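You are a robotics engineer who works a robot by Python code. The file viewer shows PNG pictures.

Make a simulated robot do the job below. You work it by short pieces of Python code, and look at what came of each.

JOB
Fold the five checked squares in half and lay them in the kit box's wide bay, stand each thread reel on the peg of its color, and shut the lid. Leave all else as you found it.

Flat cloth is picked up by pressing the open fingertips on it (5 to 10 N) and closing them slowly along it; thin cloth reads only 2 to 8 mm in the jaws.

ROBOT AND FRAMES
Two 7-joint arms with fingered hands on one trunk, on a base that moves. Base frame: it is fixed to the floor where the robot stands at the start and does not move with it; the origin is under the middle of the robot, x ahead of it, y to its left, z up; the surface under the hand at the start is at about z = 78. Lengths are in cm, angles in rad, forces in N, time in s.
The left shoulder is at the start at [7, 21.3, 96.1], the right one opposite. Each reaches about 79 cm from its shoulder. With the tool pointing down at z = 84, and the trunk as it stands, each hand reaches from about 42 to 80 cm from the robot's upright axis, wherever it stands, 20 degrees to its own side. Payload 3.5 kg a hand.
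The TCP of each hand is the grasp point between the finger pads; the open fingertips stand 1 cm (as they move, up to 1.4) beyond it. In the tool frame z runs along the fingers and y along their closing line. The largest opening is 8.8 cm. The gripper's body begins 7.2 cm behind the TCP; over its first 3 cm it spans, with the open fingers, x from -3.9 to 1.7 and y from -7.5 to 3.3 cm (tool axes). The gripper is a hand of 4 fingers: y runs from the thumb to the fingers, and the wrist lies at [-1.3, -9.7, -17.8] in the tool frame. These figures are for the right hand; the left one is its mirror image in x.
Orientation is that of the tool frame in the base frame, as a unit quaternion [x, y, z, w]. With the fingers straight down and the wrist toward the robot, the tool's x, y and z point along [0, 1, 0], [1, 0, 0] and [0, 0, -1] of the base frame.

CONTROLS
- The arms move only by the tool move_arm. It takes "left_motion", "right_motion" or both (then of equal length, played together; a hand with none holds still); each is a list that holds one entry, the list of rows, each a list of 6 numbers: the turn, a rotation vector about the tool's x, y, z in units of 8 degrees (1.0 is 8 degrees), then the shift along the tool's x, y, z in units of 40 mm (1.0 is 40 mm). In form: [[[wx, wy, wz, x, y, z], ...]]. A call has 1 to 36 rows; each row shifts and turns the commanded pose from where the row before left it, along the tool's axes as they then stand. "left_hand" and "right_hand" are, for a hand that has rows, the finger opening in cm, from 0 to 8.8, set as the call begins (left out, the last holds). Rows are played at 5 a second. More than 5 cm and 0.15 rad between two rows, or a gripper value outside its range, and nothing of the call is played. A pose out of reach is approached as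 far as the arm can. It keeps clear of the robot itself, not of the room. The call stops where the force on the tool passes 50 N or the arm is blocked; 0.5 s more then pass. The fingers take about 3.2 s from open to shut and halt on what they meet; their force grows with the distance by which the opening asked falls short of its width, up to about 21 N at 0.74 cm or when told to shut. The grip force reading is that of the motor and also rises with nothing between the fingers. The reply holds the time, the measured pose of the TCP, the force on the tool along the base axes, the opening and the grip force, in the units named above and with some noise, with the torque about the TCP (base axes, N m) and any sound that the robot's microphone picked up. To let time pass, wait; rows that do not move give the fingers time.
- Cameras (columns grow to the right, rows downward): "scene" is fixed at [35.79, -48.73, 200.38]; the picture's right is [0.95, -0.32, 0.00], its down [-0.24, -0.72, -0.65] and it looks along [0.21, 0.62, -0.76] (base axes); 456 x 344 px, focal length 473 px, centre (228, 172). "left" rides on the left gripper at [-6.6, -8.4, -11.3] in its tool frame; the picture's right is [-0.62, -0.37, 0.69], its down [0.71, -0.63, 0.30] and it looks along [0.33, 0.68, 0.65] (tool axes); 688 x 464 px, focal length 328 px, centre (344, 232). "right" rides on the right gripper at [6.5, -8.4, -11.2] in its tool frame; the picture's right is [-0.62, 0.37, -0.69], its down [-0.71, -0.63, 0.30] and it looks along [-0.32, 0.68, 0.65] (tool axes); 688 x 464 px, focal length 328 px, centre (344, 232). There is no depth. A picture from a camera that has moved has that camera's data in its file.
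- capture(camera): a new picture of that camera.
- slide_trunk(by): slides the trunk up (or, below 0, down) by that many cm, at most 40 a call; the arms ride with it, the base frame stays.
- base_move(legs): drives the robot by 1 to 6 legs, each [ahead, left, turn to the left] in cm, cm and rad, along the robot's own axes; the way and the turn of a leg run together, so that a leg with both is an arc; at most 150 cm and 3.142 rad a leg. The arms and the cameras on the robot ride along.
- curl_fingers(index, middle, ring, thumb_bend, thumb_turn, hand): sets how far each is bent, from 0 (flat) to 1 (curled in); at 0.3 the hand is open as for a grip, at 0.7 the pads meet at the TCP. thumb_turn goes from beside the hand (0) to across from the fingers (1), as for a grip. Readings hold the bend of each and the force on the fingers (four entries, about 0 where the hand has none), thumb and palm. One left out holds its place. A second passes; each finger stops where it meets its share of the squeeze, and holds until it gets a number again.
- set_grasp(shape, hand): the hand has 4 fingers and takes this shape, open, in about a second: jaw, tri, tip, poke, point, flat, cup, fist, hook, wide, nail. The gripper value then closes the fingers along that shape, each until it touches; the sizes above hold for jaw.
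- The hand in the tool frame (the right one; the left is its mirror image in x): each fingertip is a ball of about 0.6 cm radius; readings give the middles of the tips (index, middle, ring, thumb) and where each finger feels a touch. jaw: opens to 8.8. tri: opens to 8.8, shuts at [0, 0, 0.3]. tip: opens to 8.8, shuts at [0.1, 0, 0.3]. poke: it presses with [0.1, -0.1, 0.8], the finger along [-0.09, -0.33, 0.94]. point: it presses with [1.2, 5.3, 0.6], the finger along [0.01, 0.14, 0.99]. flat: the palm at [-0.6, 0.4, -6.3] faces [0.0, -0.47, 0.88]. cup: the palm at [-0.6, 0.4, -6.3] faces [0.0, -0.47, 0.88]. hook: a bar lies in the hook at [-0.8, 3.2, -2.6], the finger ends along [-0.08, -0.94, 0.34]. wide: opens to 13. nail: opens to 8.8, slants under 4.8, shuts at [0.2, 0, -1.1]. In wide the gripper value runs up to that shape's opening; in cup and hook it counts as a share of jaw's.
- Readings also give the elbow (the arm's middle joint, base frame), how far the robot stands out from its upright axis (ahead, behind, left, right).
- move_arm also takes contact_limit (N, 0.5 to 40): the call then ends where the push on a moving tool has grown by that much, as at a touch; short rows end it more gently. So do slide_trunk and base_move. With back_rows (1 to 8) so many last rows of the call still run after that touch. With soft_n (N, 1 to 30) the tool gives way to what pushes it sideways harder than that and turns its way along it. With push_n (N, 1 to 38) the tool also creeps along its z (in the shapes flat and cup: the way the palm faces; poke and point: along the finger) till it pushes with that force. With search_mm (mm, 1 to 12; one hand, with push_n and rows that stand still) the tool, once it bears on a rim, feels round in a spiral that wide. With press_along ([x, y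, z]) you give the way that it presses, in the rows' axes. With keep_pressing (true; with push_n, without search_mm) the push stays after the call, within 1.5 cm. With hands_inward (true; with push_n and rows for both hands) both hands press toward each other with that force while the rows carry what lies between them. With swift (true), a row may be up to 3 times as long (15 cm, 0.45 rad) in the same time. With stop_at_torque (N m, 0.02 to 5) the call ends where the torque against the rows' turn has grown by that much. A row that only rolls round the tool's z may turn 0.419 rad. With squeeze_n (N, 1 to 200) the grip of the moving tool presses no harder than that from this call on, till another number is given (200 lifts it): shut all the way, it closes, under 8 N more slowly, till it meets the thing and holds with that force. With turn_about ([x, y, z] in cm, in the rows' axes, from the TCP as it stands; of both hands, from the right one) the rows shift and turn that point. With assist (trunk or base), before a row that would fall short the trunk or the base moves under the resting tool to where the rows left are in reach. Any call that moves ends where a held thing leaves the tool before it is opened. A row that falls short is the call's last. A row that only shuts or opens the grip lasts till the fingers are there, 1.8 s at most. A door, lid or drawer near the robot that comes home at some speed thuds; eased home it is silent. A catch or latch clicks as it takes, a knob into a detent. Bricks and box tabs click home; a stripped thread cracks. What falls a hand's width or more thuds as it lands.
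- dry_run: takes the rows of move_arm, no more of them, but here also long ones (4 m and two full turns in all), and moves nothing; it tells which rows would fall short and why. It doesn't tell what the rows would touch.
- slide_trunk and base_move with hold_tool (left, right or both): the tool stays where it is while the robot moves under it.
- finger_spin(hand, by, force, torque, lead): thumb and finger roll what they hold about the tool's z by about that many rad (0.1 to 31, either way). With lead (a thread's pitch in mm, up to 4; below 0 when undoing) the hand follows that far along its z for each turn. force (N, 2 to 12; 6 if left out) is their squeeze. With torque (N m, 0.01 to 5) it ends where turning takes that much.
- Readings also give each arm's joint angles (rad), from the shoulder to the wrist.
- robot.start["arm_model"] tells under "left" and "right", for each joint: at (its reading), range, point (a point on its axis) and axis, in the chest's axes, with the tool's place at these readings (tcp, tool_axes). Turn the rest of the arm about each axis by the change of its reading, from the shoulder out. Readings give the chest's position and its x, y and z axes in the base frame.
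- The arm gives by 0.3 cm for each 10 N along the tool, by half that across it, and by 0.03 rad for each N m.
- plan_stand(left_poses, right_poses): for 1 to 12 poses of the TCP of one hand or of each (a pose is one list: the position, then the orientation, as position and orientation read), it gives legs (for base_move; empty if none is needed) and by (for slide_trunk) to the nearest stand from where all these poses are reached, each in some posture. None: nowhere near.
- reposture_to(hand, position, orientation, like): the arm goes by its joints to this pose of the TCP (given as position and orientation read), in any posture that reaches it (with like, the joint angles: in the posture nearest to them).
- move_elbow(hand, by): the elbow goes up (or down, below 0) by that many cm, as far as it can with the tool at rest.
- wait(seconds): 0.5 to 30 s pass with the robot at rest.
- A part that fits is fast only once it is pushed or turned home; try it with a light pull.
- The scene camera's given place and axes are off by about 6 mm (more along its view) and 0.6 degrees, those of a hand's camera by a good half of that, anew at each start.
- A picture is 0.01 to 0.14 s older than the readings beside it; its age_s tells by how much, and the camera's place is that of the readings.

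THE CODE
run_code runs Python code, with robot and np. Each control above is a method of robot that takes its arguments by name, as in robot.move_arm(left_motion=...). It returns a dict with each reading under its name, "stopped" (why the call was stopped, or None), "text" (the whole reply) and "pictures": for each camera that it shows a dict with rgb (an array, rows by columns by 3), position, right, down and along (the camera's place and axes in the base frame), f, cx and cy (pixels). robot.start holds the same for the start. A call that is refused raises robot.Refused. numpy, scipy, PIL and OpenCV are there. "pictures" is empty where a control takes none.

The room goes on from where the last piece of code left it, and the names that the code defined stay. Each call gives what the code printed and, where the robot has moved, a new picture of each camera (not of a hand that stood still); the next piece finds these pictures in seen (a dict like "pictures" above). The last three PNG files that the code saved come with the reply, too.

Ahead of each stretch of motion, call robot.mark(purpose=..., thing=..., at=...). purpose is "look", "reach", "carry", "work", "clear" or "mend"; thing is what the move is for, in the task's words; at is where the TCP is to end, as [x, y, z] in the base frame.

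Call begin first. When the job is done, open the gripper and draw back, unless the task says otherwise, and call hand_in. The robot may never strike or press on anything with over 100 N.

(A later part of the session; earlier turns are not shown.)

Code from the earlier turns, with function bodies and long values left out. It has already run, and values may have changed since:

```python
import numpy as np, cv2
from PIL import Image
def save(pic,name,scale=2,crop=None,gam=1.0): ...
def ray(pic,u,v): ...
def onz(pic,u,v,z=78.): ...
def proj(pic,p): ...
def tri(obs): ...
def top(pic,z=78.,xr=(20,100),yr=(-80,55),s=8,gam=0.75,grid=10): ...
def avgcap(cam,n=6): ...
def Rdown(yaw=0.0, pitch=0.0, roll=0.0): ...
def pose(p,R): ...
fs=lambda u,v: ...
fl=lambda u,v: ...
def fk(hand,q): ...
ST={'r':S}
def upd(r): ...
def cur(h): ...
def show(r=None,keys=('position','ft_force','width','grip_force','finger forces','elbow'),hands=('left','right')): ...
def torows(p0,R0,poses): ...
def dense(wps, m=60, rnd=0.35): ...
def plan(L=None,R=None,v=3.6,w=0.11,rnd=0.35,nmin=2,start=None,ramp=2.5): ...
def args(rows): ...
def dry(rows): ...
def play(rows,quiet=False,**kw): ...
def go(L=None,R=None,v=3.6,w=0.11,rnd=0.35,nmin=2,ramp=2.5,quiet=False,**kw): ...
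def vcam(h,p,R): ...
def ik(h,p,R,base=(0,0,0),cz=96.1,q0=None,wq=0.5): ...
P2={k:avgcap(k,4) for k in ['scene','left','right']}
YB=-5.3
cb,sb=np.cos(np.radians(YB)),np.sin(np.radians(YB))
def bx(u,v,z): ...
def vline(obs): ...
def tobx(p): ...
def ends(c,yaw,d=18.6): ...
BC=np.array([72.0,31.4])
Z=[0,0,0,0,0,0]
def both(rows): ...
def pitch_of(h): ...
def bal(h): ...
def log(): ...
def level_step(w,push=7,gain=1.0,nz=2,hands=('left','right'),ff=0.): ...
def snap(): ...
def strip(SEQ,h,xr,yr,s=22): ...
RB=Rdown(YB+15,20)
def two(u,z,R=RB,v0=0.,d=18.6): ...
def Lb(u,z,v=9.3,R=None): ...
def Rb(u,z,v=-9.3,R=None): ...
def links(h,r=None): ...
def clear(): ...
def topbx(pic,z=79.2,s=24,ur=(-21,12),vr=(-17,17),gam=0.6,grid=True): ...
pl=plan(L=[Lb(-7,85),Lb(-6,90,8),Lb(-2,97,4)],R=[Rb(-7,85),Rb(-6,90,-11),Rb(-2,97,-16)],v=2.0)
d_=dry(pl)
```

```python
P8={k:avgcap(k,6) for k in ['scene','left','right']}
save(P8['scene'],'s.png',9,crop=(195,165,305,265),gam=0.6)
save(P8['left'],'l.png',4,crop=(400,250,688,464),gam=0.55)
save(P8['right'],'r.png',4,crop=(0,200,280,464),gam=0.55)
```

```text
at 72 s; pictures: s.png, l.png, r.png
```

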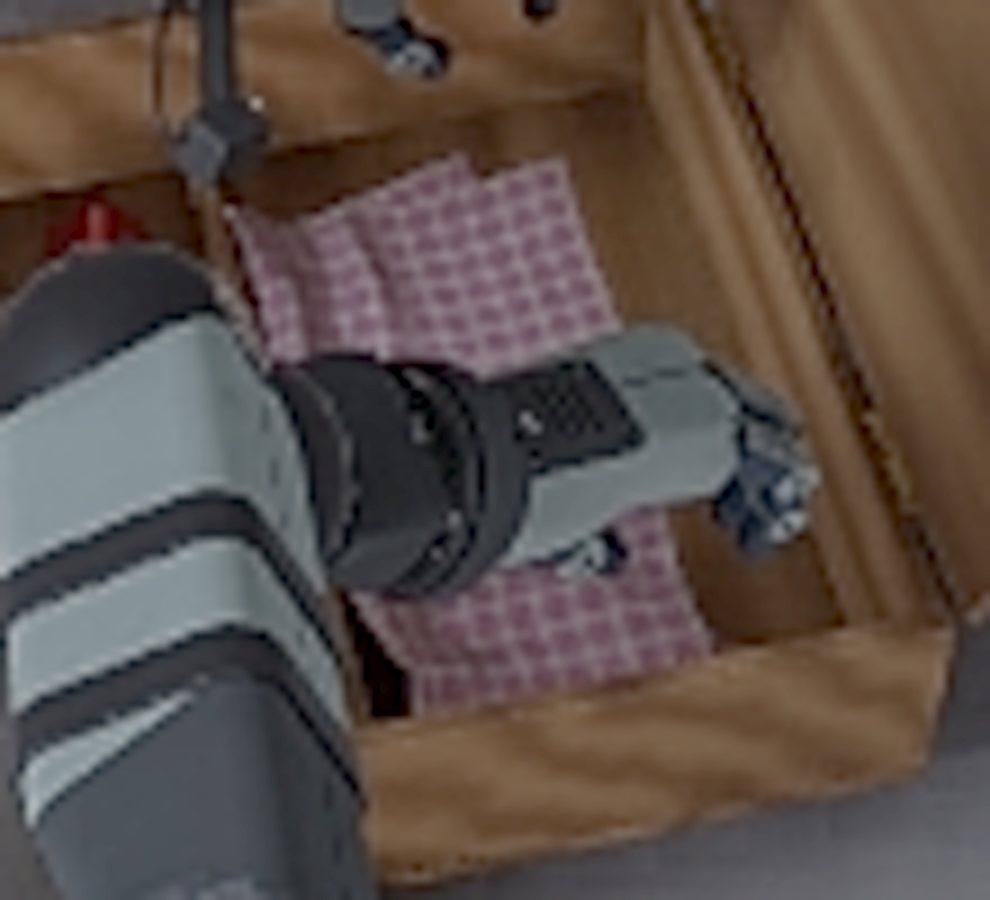

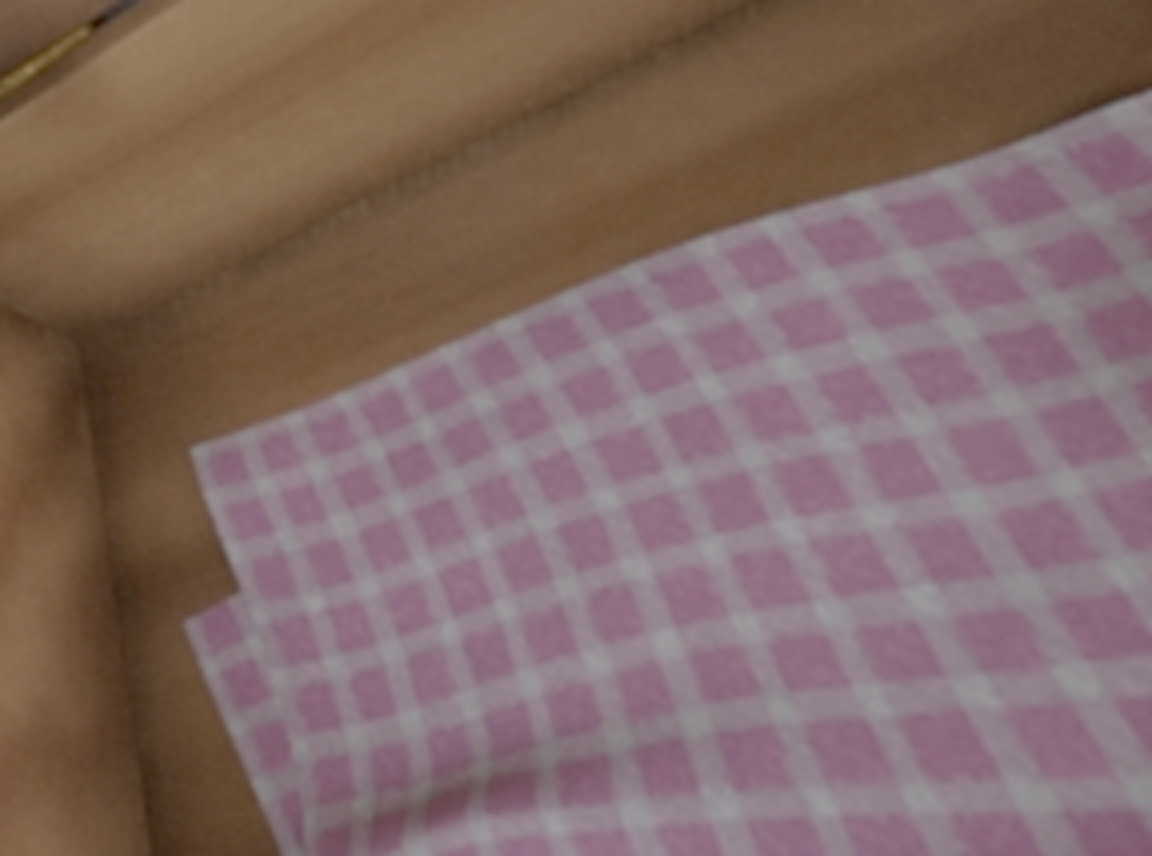

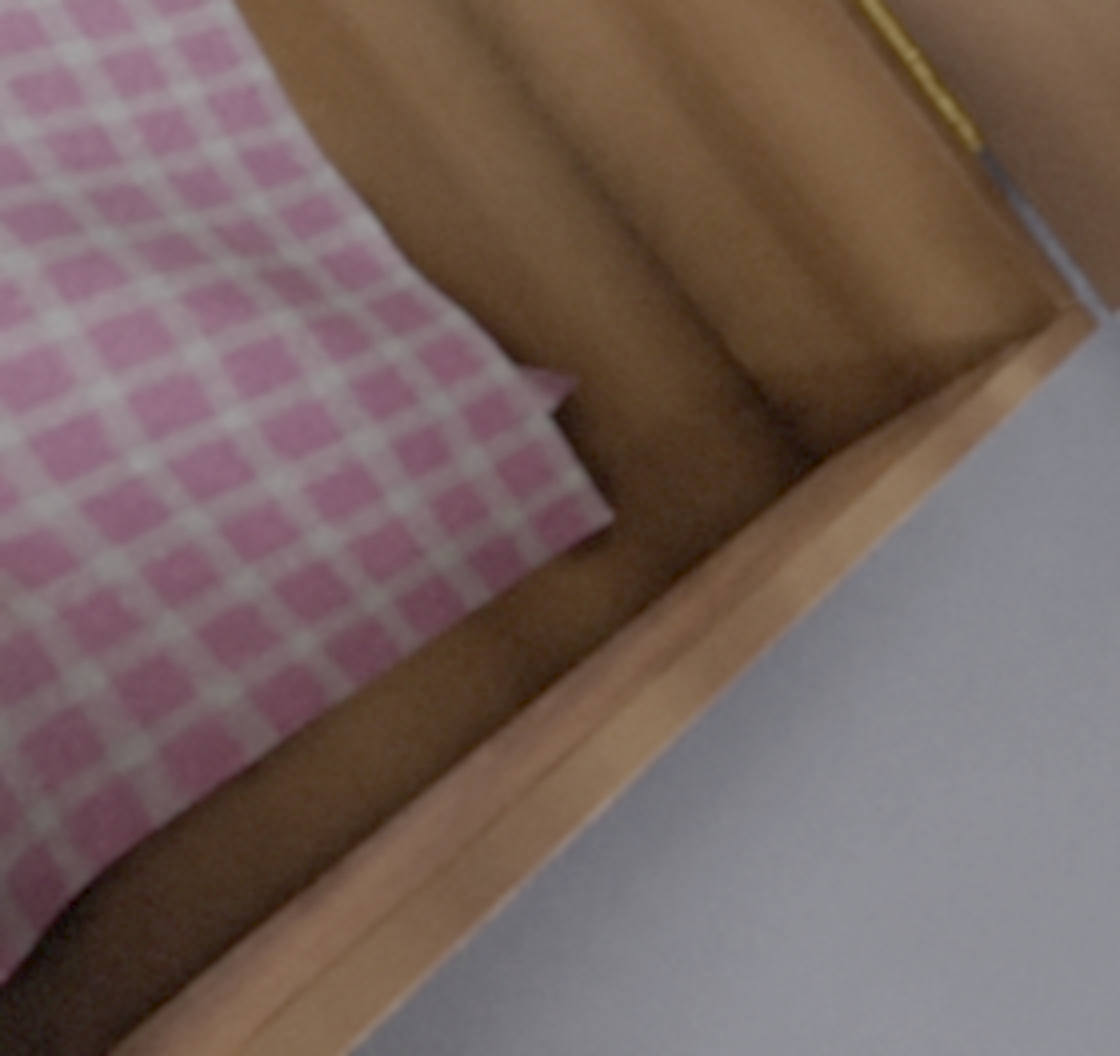

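```python
R12=Rdown(YB+15,12)
pl=plan(L=[Lb(-0.5,90,8.8,R12),Lb(-0.3,82.3,9.0,R12)],R=[Rb(-0.7,90,-10.2,R12),Rb(-0.7,82.3,-9.5,R12)],v=3.0)
d_=dry(pl)
if 'every row' in d_['text']:
    robot.mark(purpose='mend',thing='pink checked square (even its layers)',at=list(bx(4,9,80.6)))
    r=play(pl,quiet=True); log(); clear()
    r=go(L=[Lb(-0.3,79.6,9.0,R12)],R=[Rb(-0.7,79.6,-9.5,R12)],v=0.5,ramp=0,contact_limit=2.5,quiet=True); log()
    dry(plan(L=[Lb(4,80.5,9.0,R12)],R=[Rb(3.6,80.5,-9.5,R12)],v=0.6))
    Image.fromarray(np.hstack([topbx(robot.capture(camera=k)['pictures'][k],s=16) for k in ['scene','left','right']])).save('a.png')
```

```text
dry 8 every row is in reach
left fingertips at the last pose, as now bent (base frame): [[74.5, 40.2, 82.4], [74.3, 41.6, 82.4], [74.0, 42.9, 82.7], [70.9, 40.1, 81.6]]
right fingertips at the last pose, as now bent (base frame): [[72.1, 22.8, 82.3], [72.3, 21.4, 82.3], [72.5, 20.0, 82.5], [68.6, 21.7, 81.7]]
t74.0 | l w2.50 z82.30 p12.4 F[0.3, 0.0, 0.4] y0.0 f(1.88,0.34,0.27) th(-1.86,0.27) | r w2.69 z82.31 p12.0 F[-0.3, 0.2, 1.1] y0.0 f(1.83,0.24,0.33) th(-1.88,0.18) 
left q [2.161, 0.36, 0.045, 1.728, 0.073, 0.45, -0.22] | elbow,j5,j6 (u,v,z): [(-28.8, 6.7, 123.1), (-16.6, 6.7, 104.4), (-13.5, 6.8, 97.8)]
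t75.6 | l w2.50 z80.65 p12.2 F[0.3, 0.2, 1.0] y0.0 f(1.88,0.34,0.27) th(-1.74,0.19) | r w2.24 z80.56 p11.9 F[-0.5, 0.5, 1.3] y0.0 f(1.42,0.20,0.29) th(-0.92,-0.01) stopped in row 6 (left hand): the force on the tool changed by as much as was asked; the commanded pose now lies on the row's line, as far along as the tool got
dry 10 every row is in reach
left fingertips at the last pose, as now bent (base frame): [[78.7, 39.8, 80.5], [78.4, 41.2, 80.6], [78.1, 42.6, 80.9], [75.1, 39.7, 79.9]]
right fingertips at the last pose, as now bent (base frame): [[76.0, 22.3, 80.7], [76.5, 21.0, 80.7], [76.5, 19.6, 80.8], [73.9, 21.5, 80.4]]
at 76 s; pictures: scene, right, left, a.png
```

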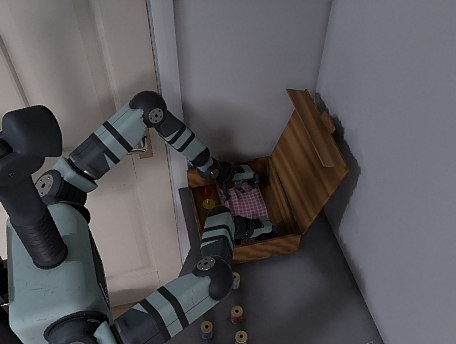

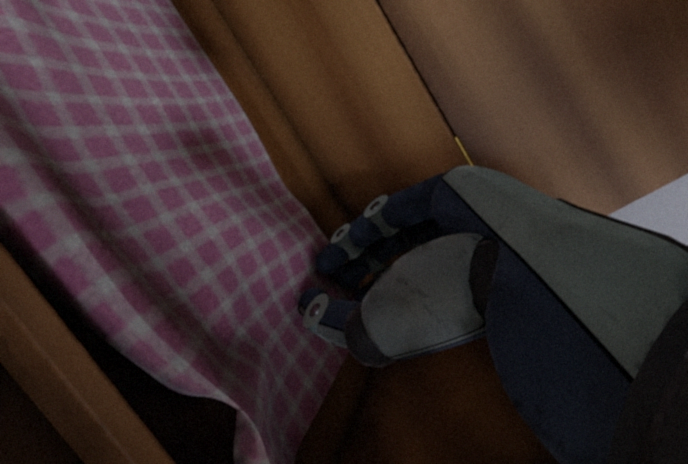

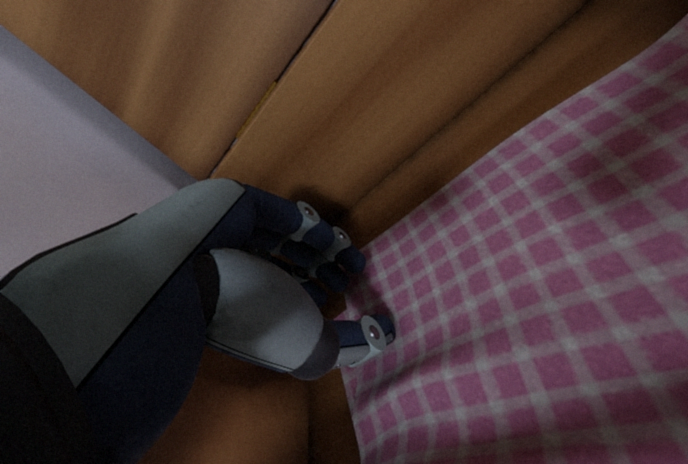

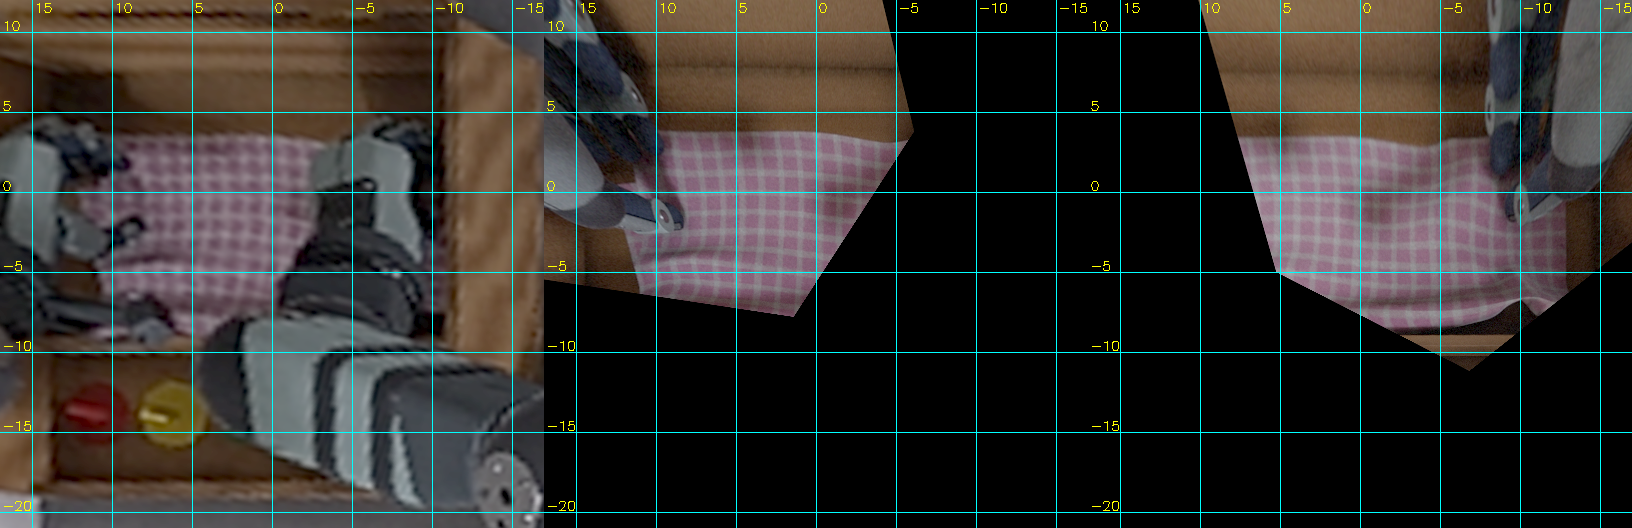

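```python
zl,zr=cur('left')[0][2],cur('right')[0][2]
pl=plan(L=[Lb(3.7,zl-0.08,9.0,R12)],R=[Rb(3.5,zr-0.08,-9.5,R12)],v=0.5,ramp=1.5)
r=play(pl,push_n=3,quiet=True); log()
Image.fromarray(np.hstack([topbx(robot.capture(camera=k)['pictures'][k],s=16) for k in ['scene','left','right']])).save('a.png')
```

```text
t78.1 | l w2.53 z80.63 p11.7 F[-0.2, 0.0, 1.3] y0.0 f(1.88,0.34,0.27) th(-1.74,0.19) | r w2.43 z80.58 p12.0 F[-2.5, -0.3, 0.9] y0.0 f(1.78,0.33,0.34) th(-1.95,0.29)
at 78 s; pictures: scene, right, left, a.png
```

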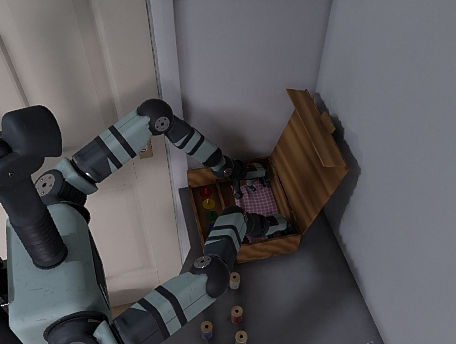

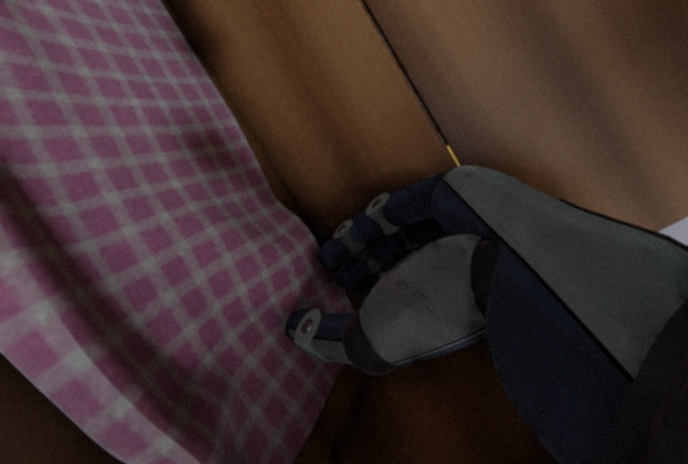

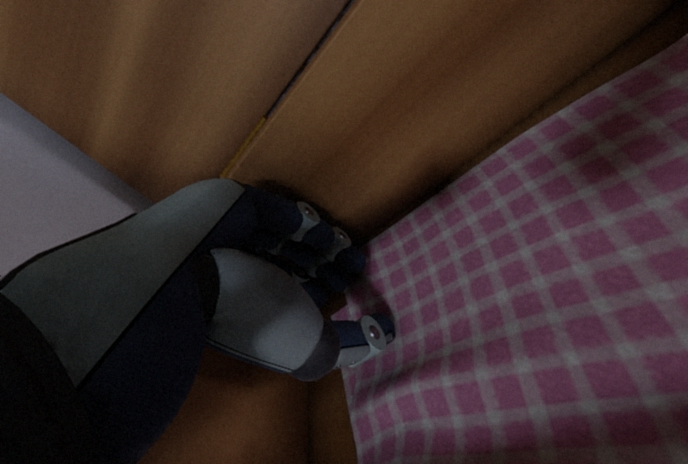

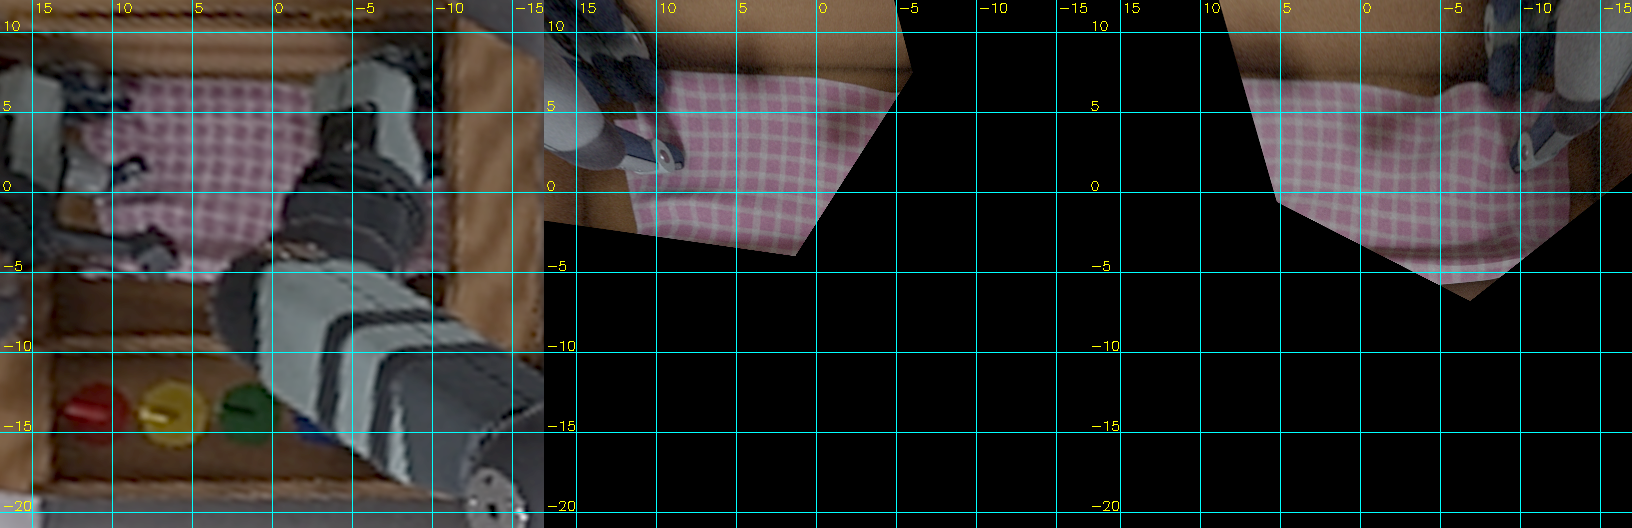

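```python
R3=Rdown(YB+12,3)
pl=plan(L=[Lb(3.2,83.5,9.0,R12),Lb(-3.5,84.5,9.0,R3),Lb(-4.2,83.2,9.0,R3)],R=[Rb(3,83.5,-9.5,R12),Rb(-3.5,84.5,-9.5,R3),Rb(-4.2,83.2,-9.5,R3)],v=1.8)
d_=dry(pl)
if 'every row' in d_['text']:
    robot.mark(purpose='mend',thing='pink checked square (take it by the fold)',at=list(bx(-4.2,9,80.6)))
    r=play(pl,quiet=True); log(); clear()
    P9={k:avgcap(k,4) for k in ['scene','left','right']}
    Image.fromarray(np.hstack([topbx(P9[k],s=22,z=79.6,ur=(-12,10),vr=vr) for k,vr in [('left',(-3,17)),('right',(-17,3))]])).save('a.png')
    save(P9['left'],'l.png',2,gam=0.5); save(P9['right'],'r.png',2,gam=0.5)
```

```text
dry 8 every row is in reach
left fingertips at the last pose, as now bent (base frame): [[70.6, 40.5, 83.0], [70.4, 41.9, 83.0], [70.2, 43.3, 83.3], [66.9, 40.6, 82.9]]
right fingertips at the last pose, as now bent (base frame): [[68.7, 23.1, 82.9], [68.8, 21.7, 82.9], [69.2, 20.3, 83.1], [65.1, 22.2, 82.8]]
t80.2 | l w2.53 z83.15 p3.2 F[0.1, -0.1, 0.4] y0.0 f(1.88,0.34,0.27) th(-1.87,0.24) | r w2.40 z83.16 p2.8 F[-0.3, -0.1, 0.2] y0.0 f(1.77,0.33,0.33) th(-1.95,0.29) 
left q [2.274, 0.382, -0.012, 1.812, 0.063, 0.269, -0.284] | elbow,j5,j6 (u,v,z): [(-30.8, 7.3, 125.5), (-18.3, 7.8, 107.0), (-15.1, 8.0, 100.5)]
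at 80 s; pictures: scene, right, left, a.png, l.png, r.png
```

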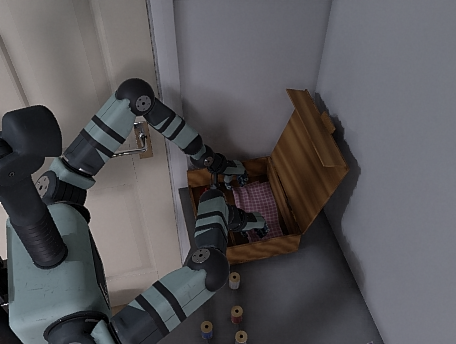

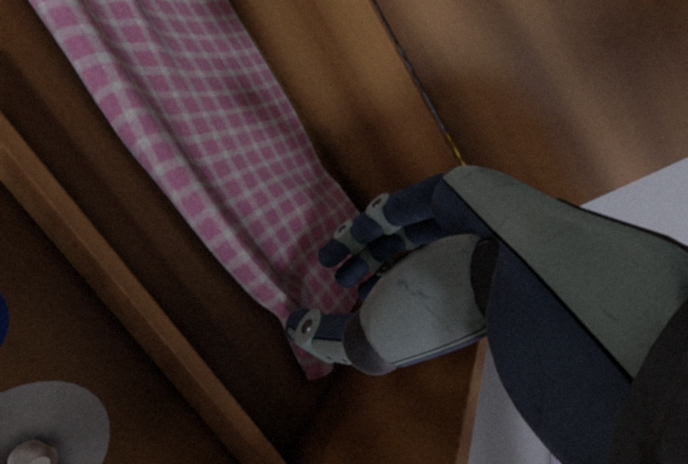

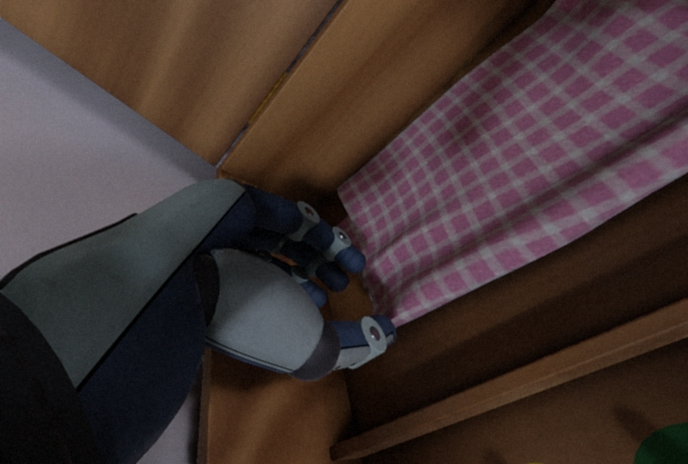

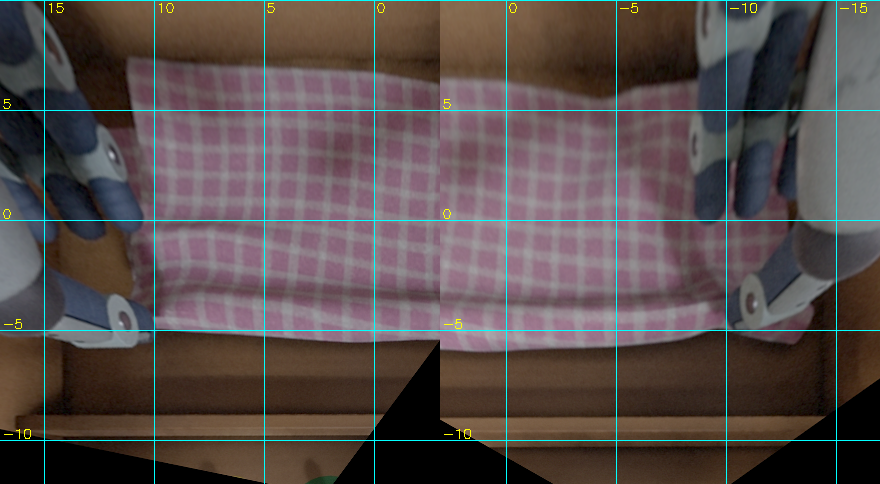

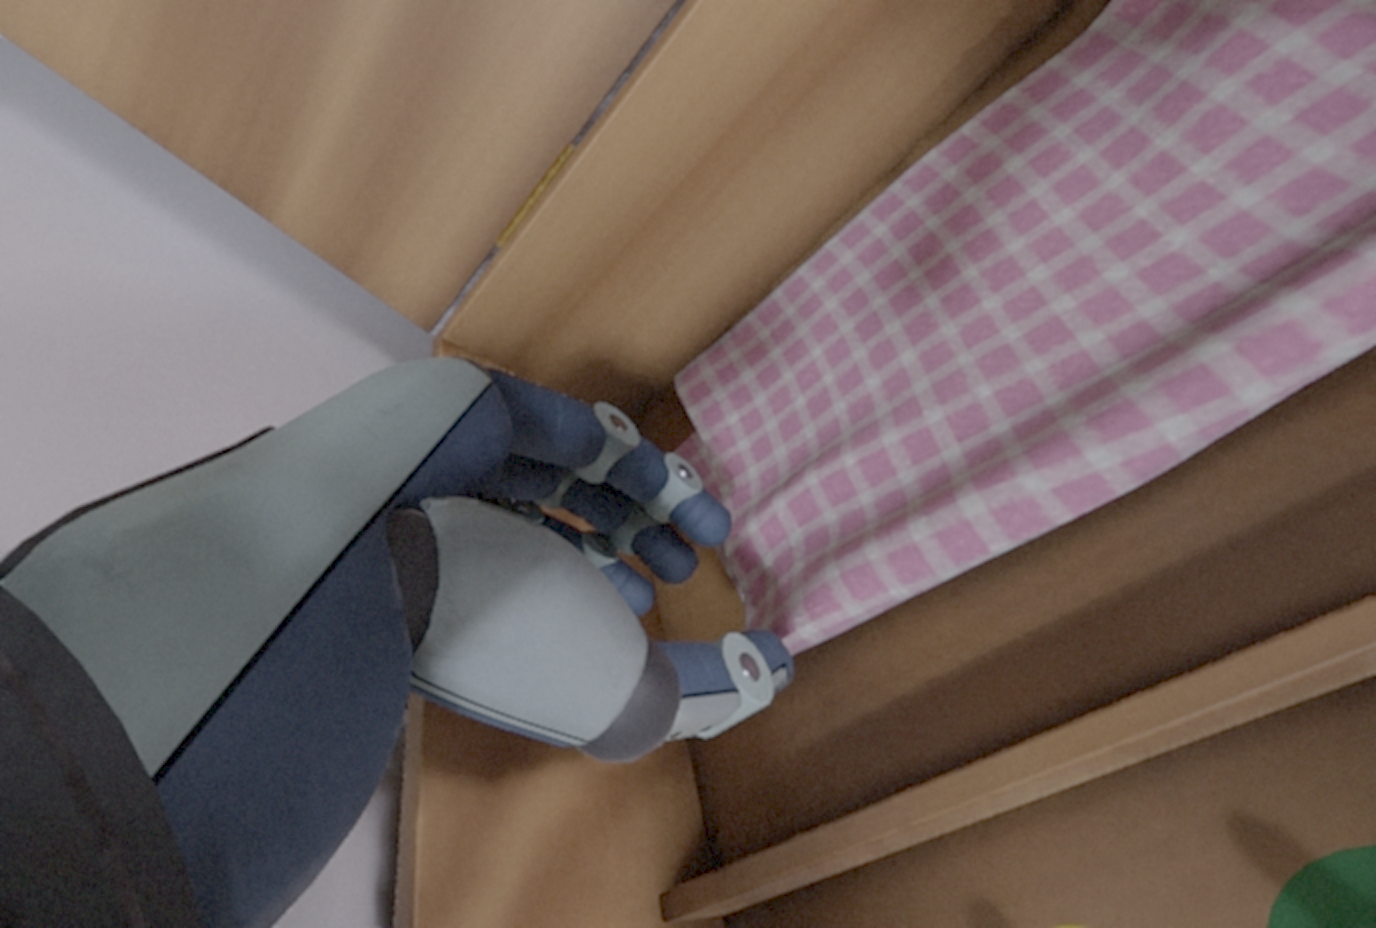

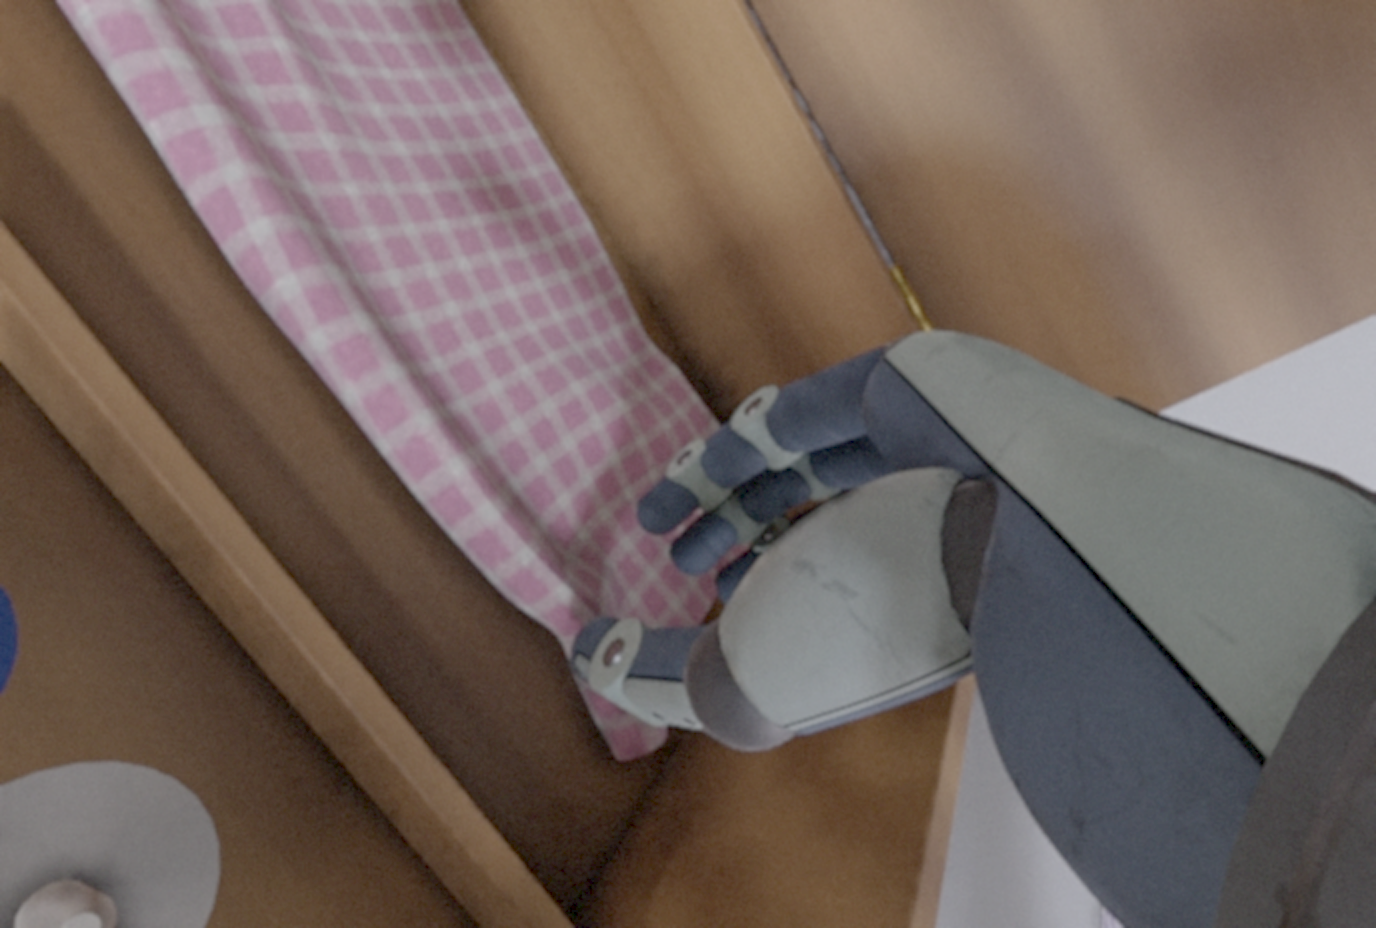

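```python
R3=Rdown(YB+12,4)
r=go(L=[Lb(-4.8,82.4,8.8,R3),Lb(-4.8,79.6,8.8,R3)],R=[Rb(-4.8,82.4,-9.7,R3),Rb(-4.8,79.6,-9.7,R3)],v=0.5,ramp=0,contact_limit=2.5,quiet=True); log()
upd(robot.move_arm(**both([Z]*2),push_n=3)); log()
SEQ=[];snap()
r=upd(robot.move_arm(**both([Z]*8),push_n=3,left_hand=0,right_hand=0)); log(); print(r['left_grip_force'],r['right_grip_force'])
snap()
def zoom(q,g=0.5): return np.hstack([cv2.resize((255*(q['left']['rgb'][170:400,270:500]/255.)**g).astype(np.uint8),None,fx=2.5,fy=2.5,interpolation=cv2.INTER_CUBIC),cv2.resize((255*(q['right']['rgb'][170:400,190:420]/255.)**g).astype(np.uint8),None,fx=2.5,fy=2.5,interpolation=cv2.INTER_CUBIC)])
Image.fromarray(np.vstack([zoom(q) for q in SEQ])).save('a.png')
```

```text
t82.5 | l w2.53 z80.26 p3.9 F[0.0, 0.1, 0.6] y0.0 f(1.88,0.34,0.27) th(-1.87,0.24) | r w2.40 z80.21 p4.3 F[-0.5, 0.1, 0.5] y0.0 f(1.77,0.33,0.33) th(-1.95,0.29) stopped in row 8 (left hand): the force on the tool changed by as much as was asked; the commanded pose now lies on the row's line, as far along as the tool got
t83.2 | l w2.53 z80.25 p4.0 F[-0.1, 0.8, 2.3] y-5.0 f(1.88,0.34,0.27) th(-1.87,0.24) | r w2.43 z80.16 p4.3 F[-0.5, 0.1, 2.1] y-2.3 f(1.77,0.33,0.33) th(-1.95,0.29) 
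t86.5 | l w0.00 z80.43 p4.0 F[0.0, -2.4, 3.1] y-1.7 f(0.24,0.28,0.50) th(-0.36,0.37) | r w0.00 z80.29 p4.3 F[0.2, 2.1, 2.8] y0.7 f(0.04,0.33,0.38) th(-0.55,0.29) 
21.3 20.5
at 87 s; pictures: scene, right, left, a.png
```

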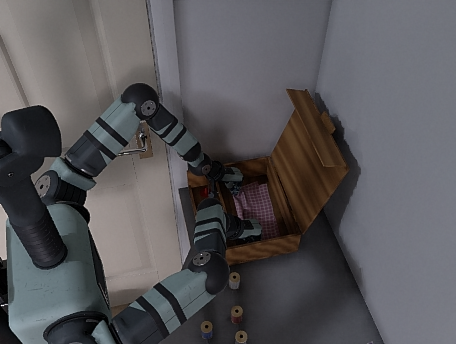

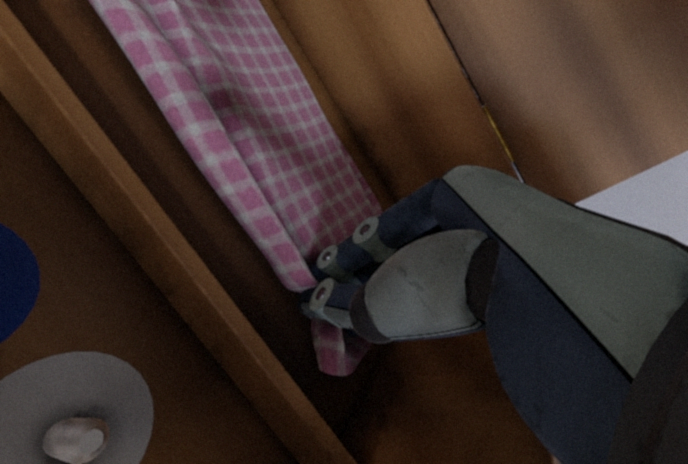

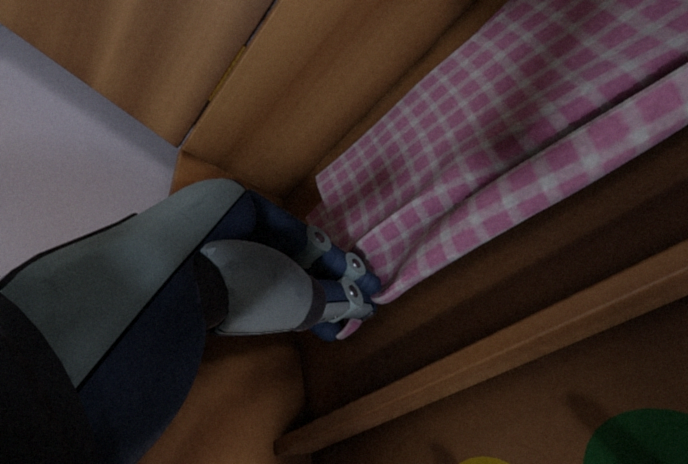

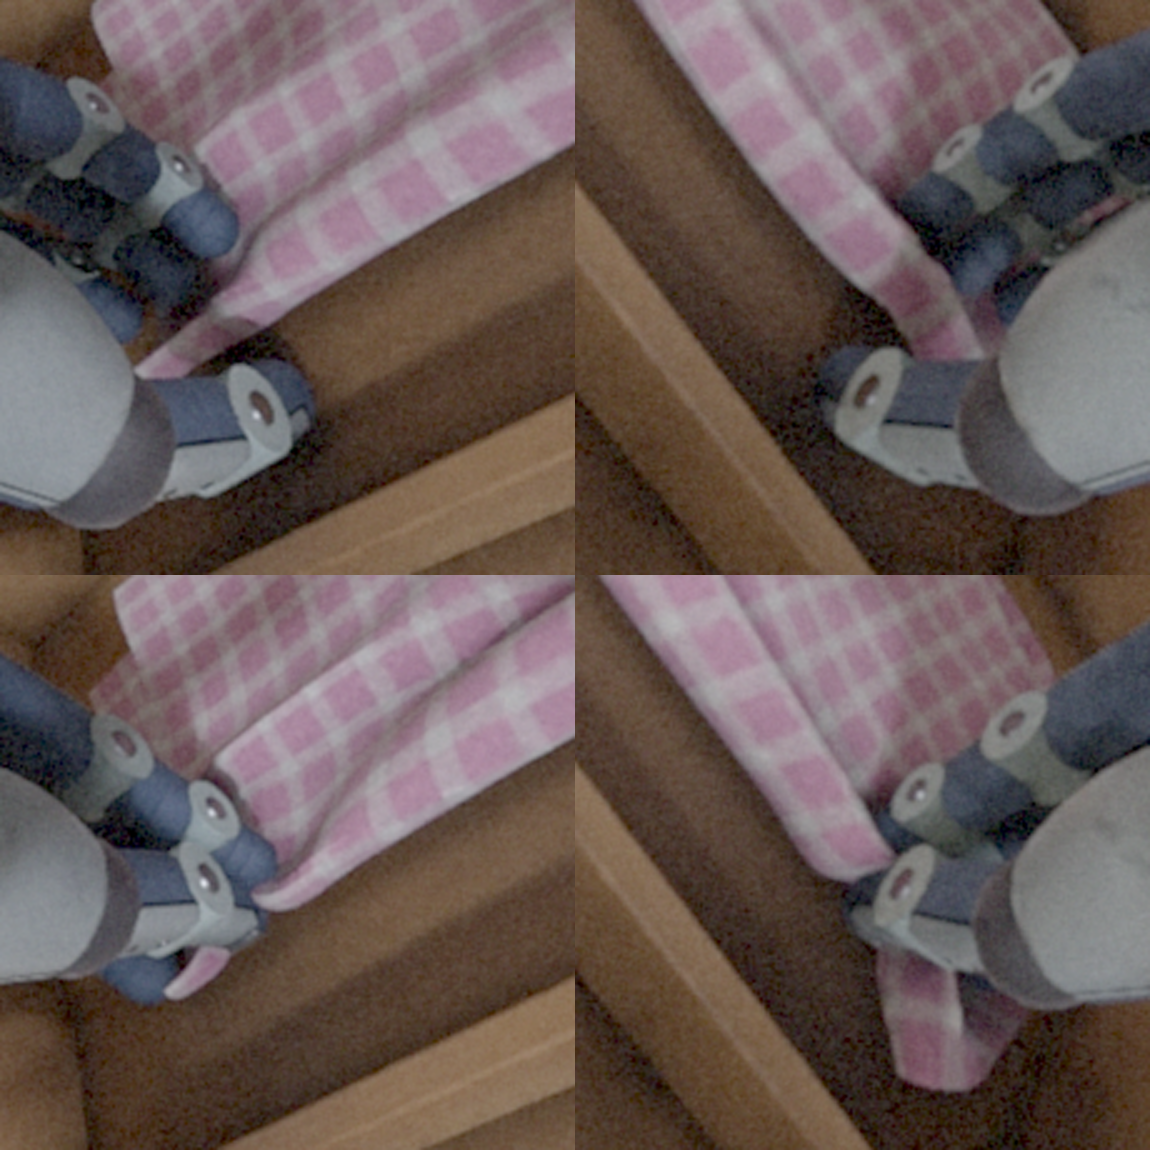

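```python
R8=Rdown(YB+15,8)
pl=plan(L=[Lb(-4.6,85,8.9,R3),Lb(-5,91,9.0,R8),Lb(-6.5,94.5,9.2,R8)],R=[Rb(-4.6,85,-9.7,R3),Rb(-5,91,-9.7,R8),Rb(-6.5,94.5,-9.6,R8)],v=1.4)
d_=dry(pl)
if 'every row' in d_['text']:
    r=play(pl,quiet=True); log(); clear()
    P10={k:robot.capture(camera=k)['pictures'][k] for k in ['scene','left','right']}
    save(P10['scene'],'s.png',8,crop=(180,150,310,270),gam=0.6)
```

```text
dry 13 every row is in reach
left fingertips at the last pose, as now bent (base frame): [[66.7, 40.7, 94.1], [66.5, 42.2, 93.9], [65.8, 43.5, 94.4], [66.1, 41.4, 94.1]]
right fingertips at the last pose, as now bent (base frame): [[64.9, 23.0, 94.1], [64.9, 21.5, 94.0], [65.1, 20.0, 94.4], [64.2, 22.3, 94.0]]
t89.6 | l w0.00 z94.43 p7.9 F[-0.3, -4.0, 0.2] y0.0 f(0.26,0.28,0.46) th(-0.21,0.26) | r w0.00 z94.45 p7.5 F[-0.1, 4.3, 0.5] y0.0 f(0.04,0.33,0.38) th(-0.55,0.29) 
left q [2.655, 0.354, -0.068, 2.021, 0.155, 0.206, -0.208] | elbow,j5,j6 (u,v,z): [(-38.0, 6.0, 133.1), (-22.6, 6.4, 116.9), (-18.7, 7.1, 110.9)]
at 91 s; pictures: scene, right, left, s.png
```

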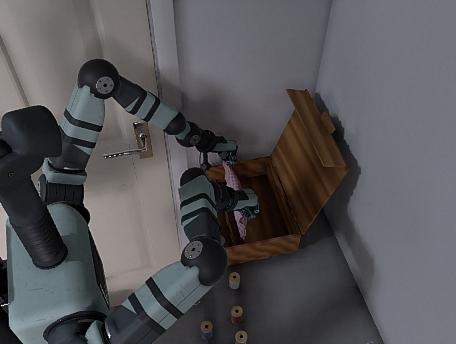

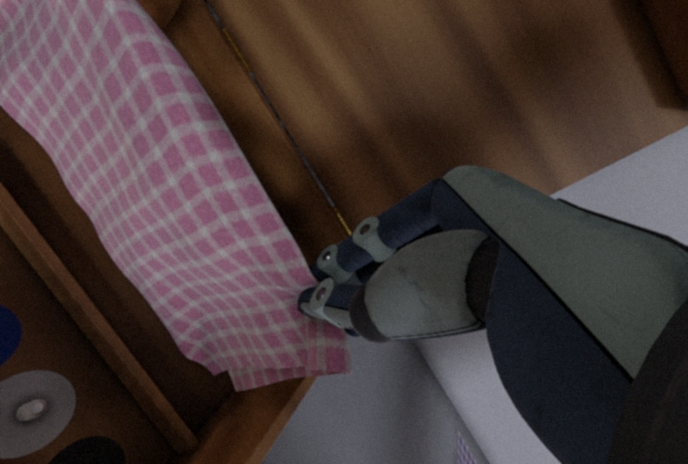

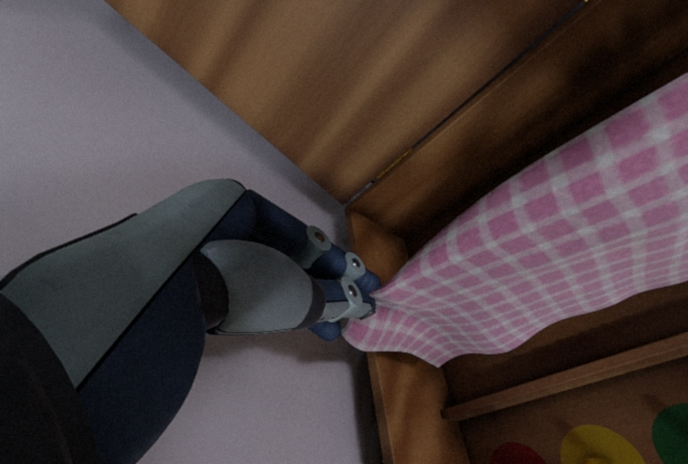

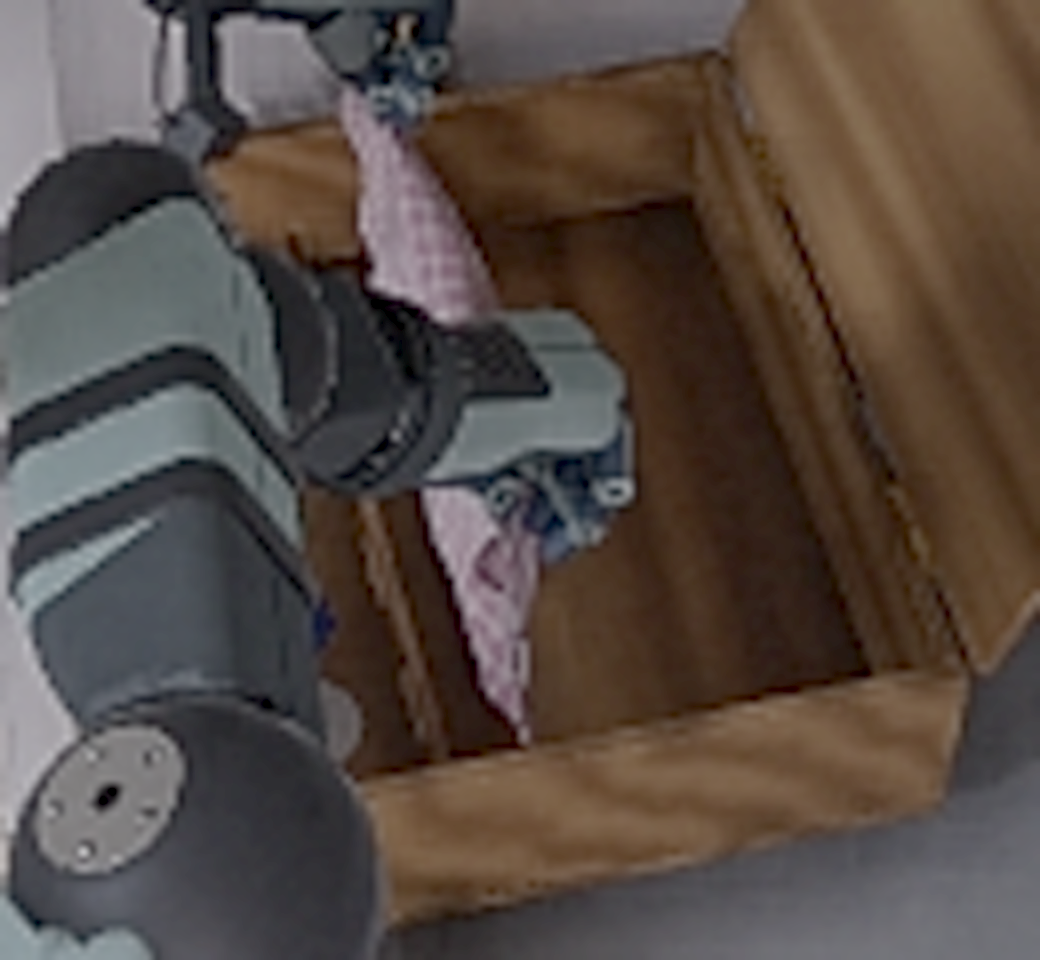

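```python
R14=Rdown(YB+15,14)
pl=plan(L=[Lb(-8.4,92.8,9.1,R8),Lb(-7,90.8,9.1,R8),Lb(-1.5,87.5,9.1,R14),Lb(4.3,81.6,9.1,RB)],R=[Rb(-8.4,92.8,-9.4,R8),Rb(-7,90.8,-9.4,R8),Rb(-1.5,87.5,-9.4,R14),Rb(4.3,81.6,-9.4,RB)],v=1.1)
d_=dry(pl)
if 'every row' in d_['text']:
    robot.mark(purpose='carry',thing='pink checked square',at=list(bx(4.3,9.1,81.6)))
    r=play(pl,quiet=True,contact_limit=8); log(); clear()
    P11={k:robot.capture(camera=k)['pictures'][k] for k in ['scene','left','right']}
    Image.fromarray(np.hstack([topbx(P11[k],s=16) for k in ['scene','left','right']])).save('a.png')
```

```text
dry 20 every row is in reach
left fingertips at the last pose, as now bent (base frame): [[77.5, 39.7, 81.4], [77.4, 41.3, 81.3], [76.6, 42.5, 81.6], [77.0, 40.6, 81.3]]
right fingertips at the last pose, as now bent (base frame): [[75.7, 22.3, 81.4], [75.8, 20.8, 81.2], [75.9, 19.3, 81.6], [75.1, 21.6, 81.2]]
t99.0 | l w0.00 z81.58 p19.9 F[-0.2, -3.9, 0.7] y0.0 f(0.17,0.31,0.46) th(-0.21,0.26) | r w0.00 z81.74 p20.2 F[0.0, 4.3, 1.7] y0.0 f(0.04,0.33,0.38) th(-0.72,0.33) 
left q [2.032, 0.314, 0.068, 1.571, 0.042, 0.546, -0.192] | elbow,j5,j6 (u,v,z): [(-26.8, 5.5, 120.0), (-14.2, 6.2, 101.6), (-10.9, 6.3, 95.2)]
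at 99 s; pictures: scene, right, left, a.png
```

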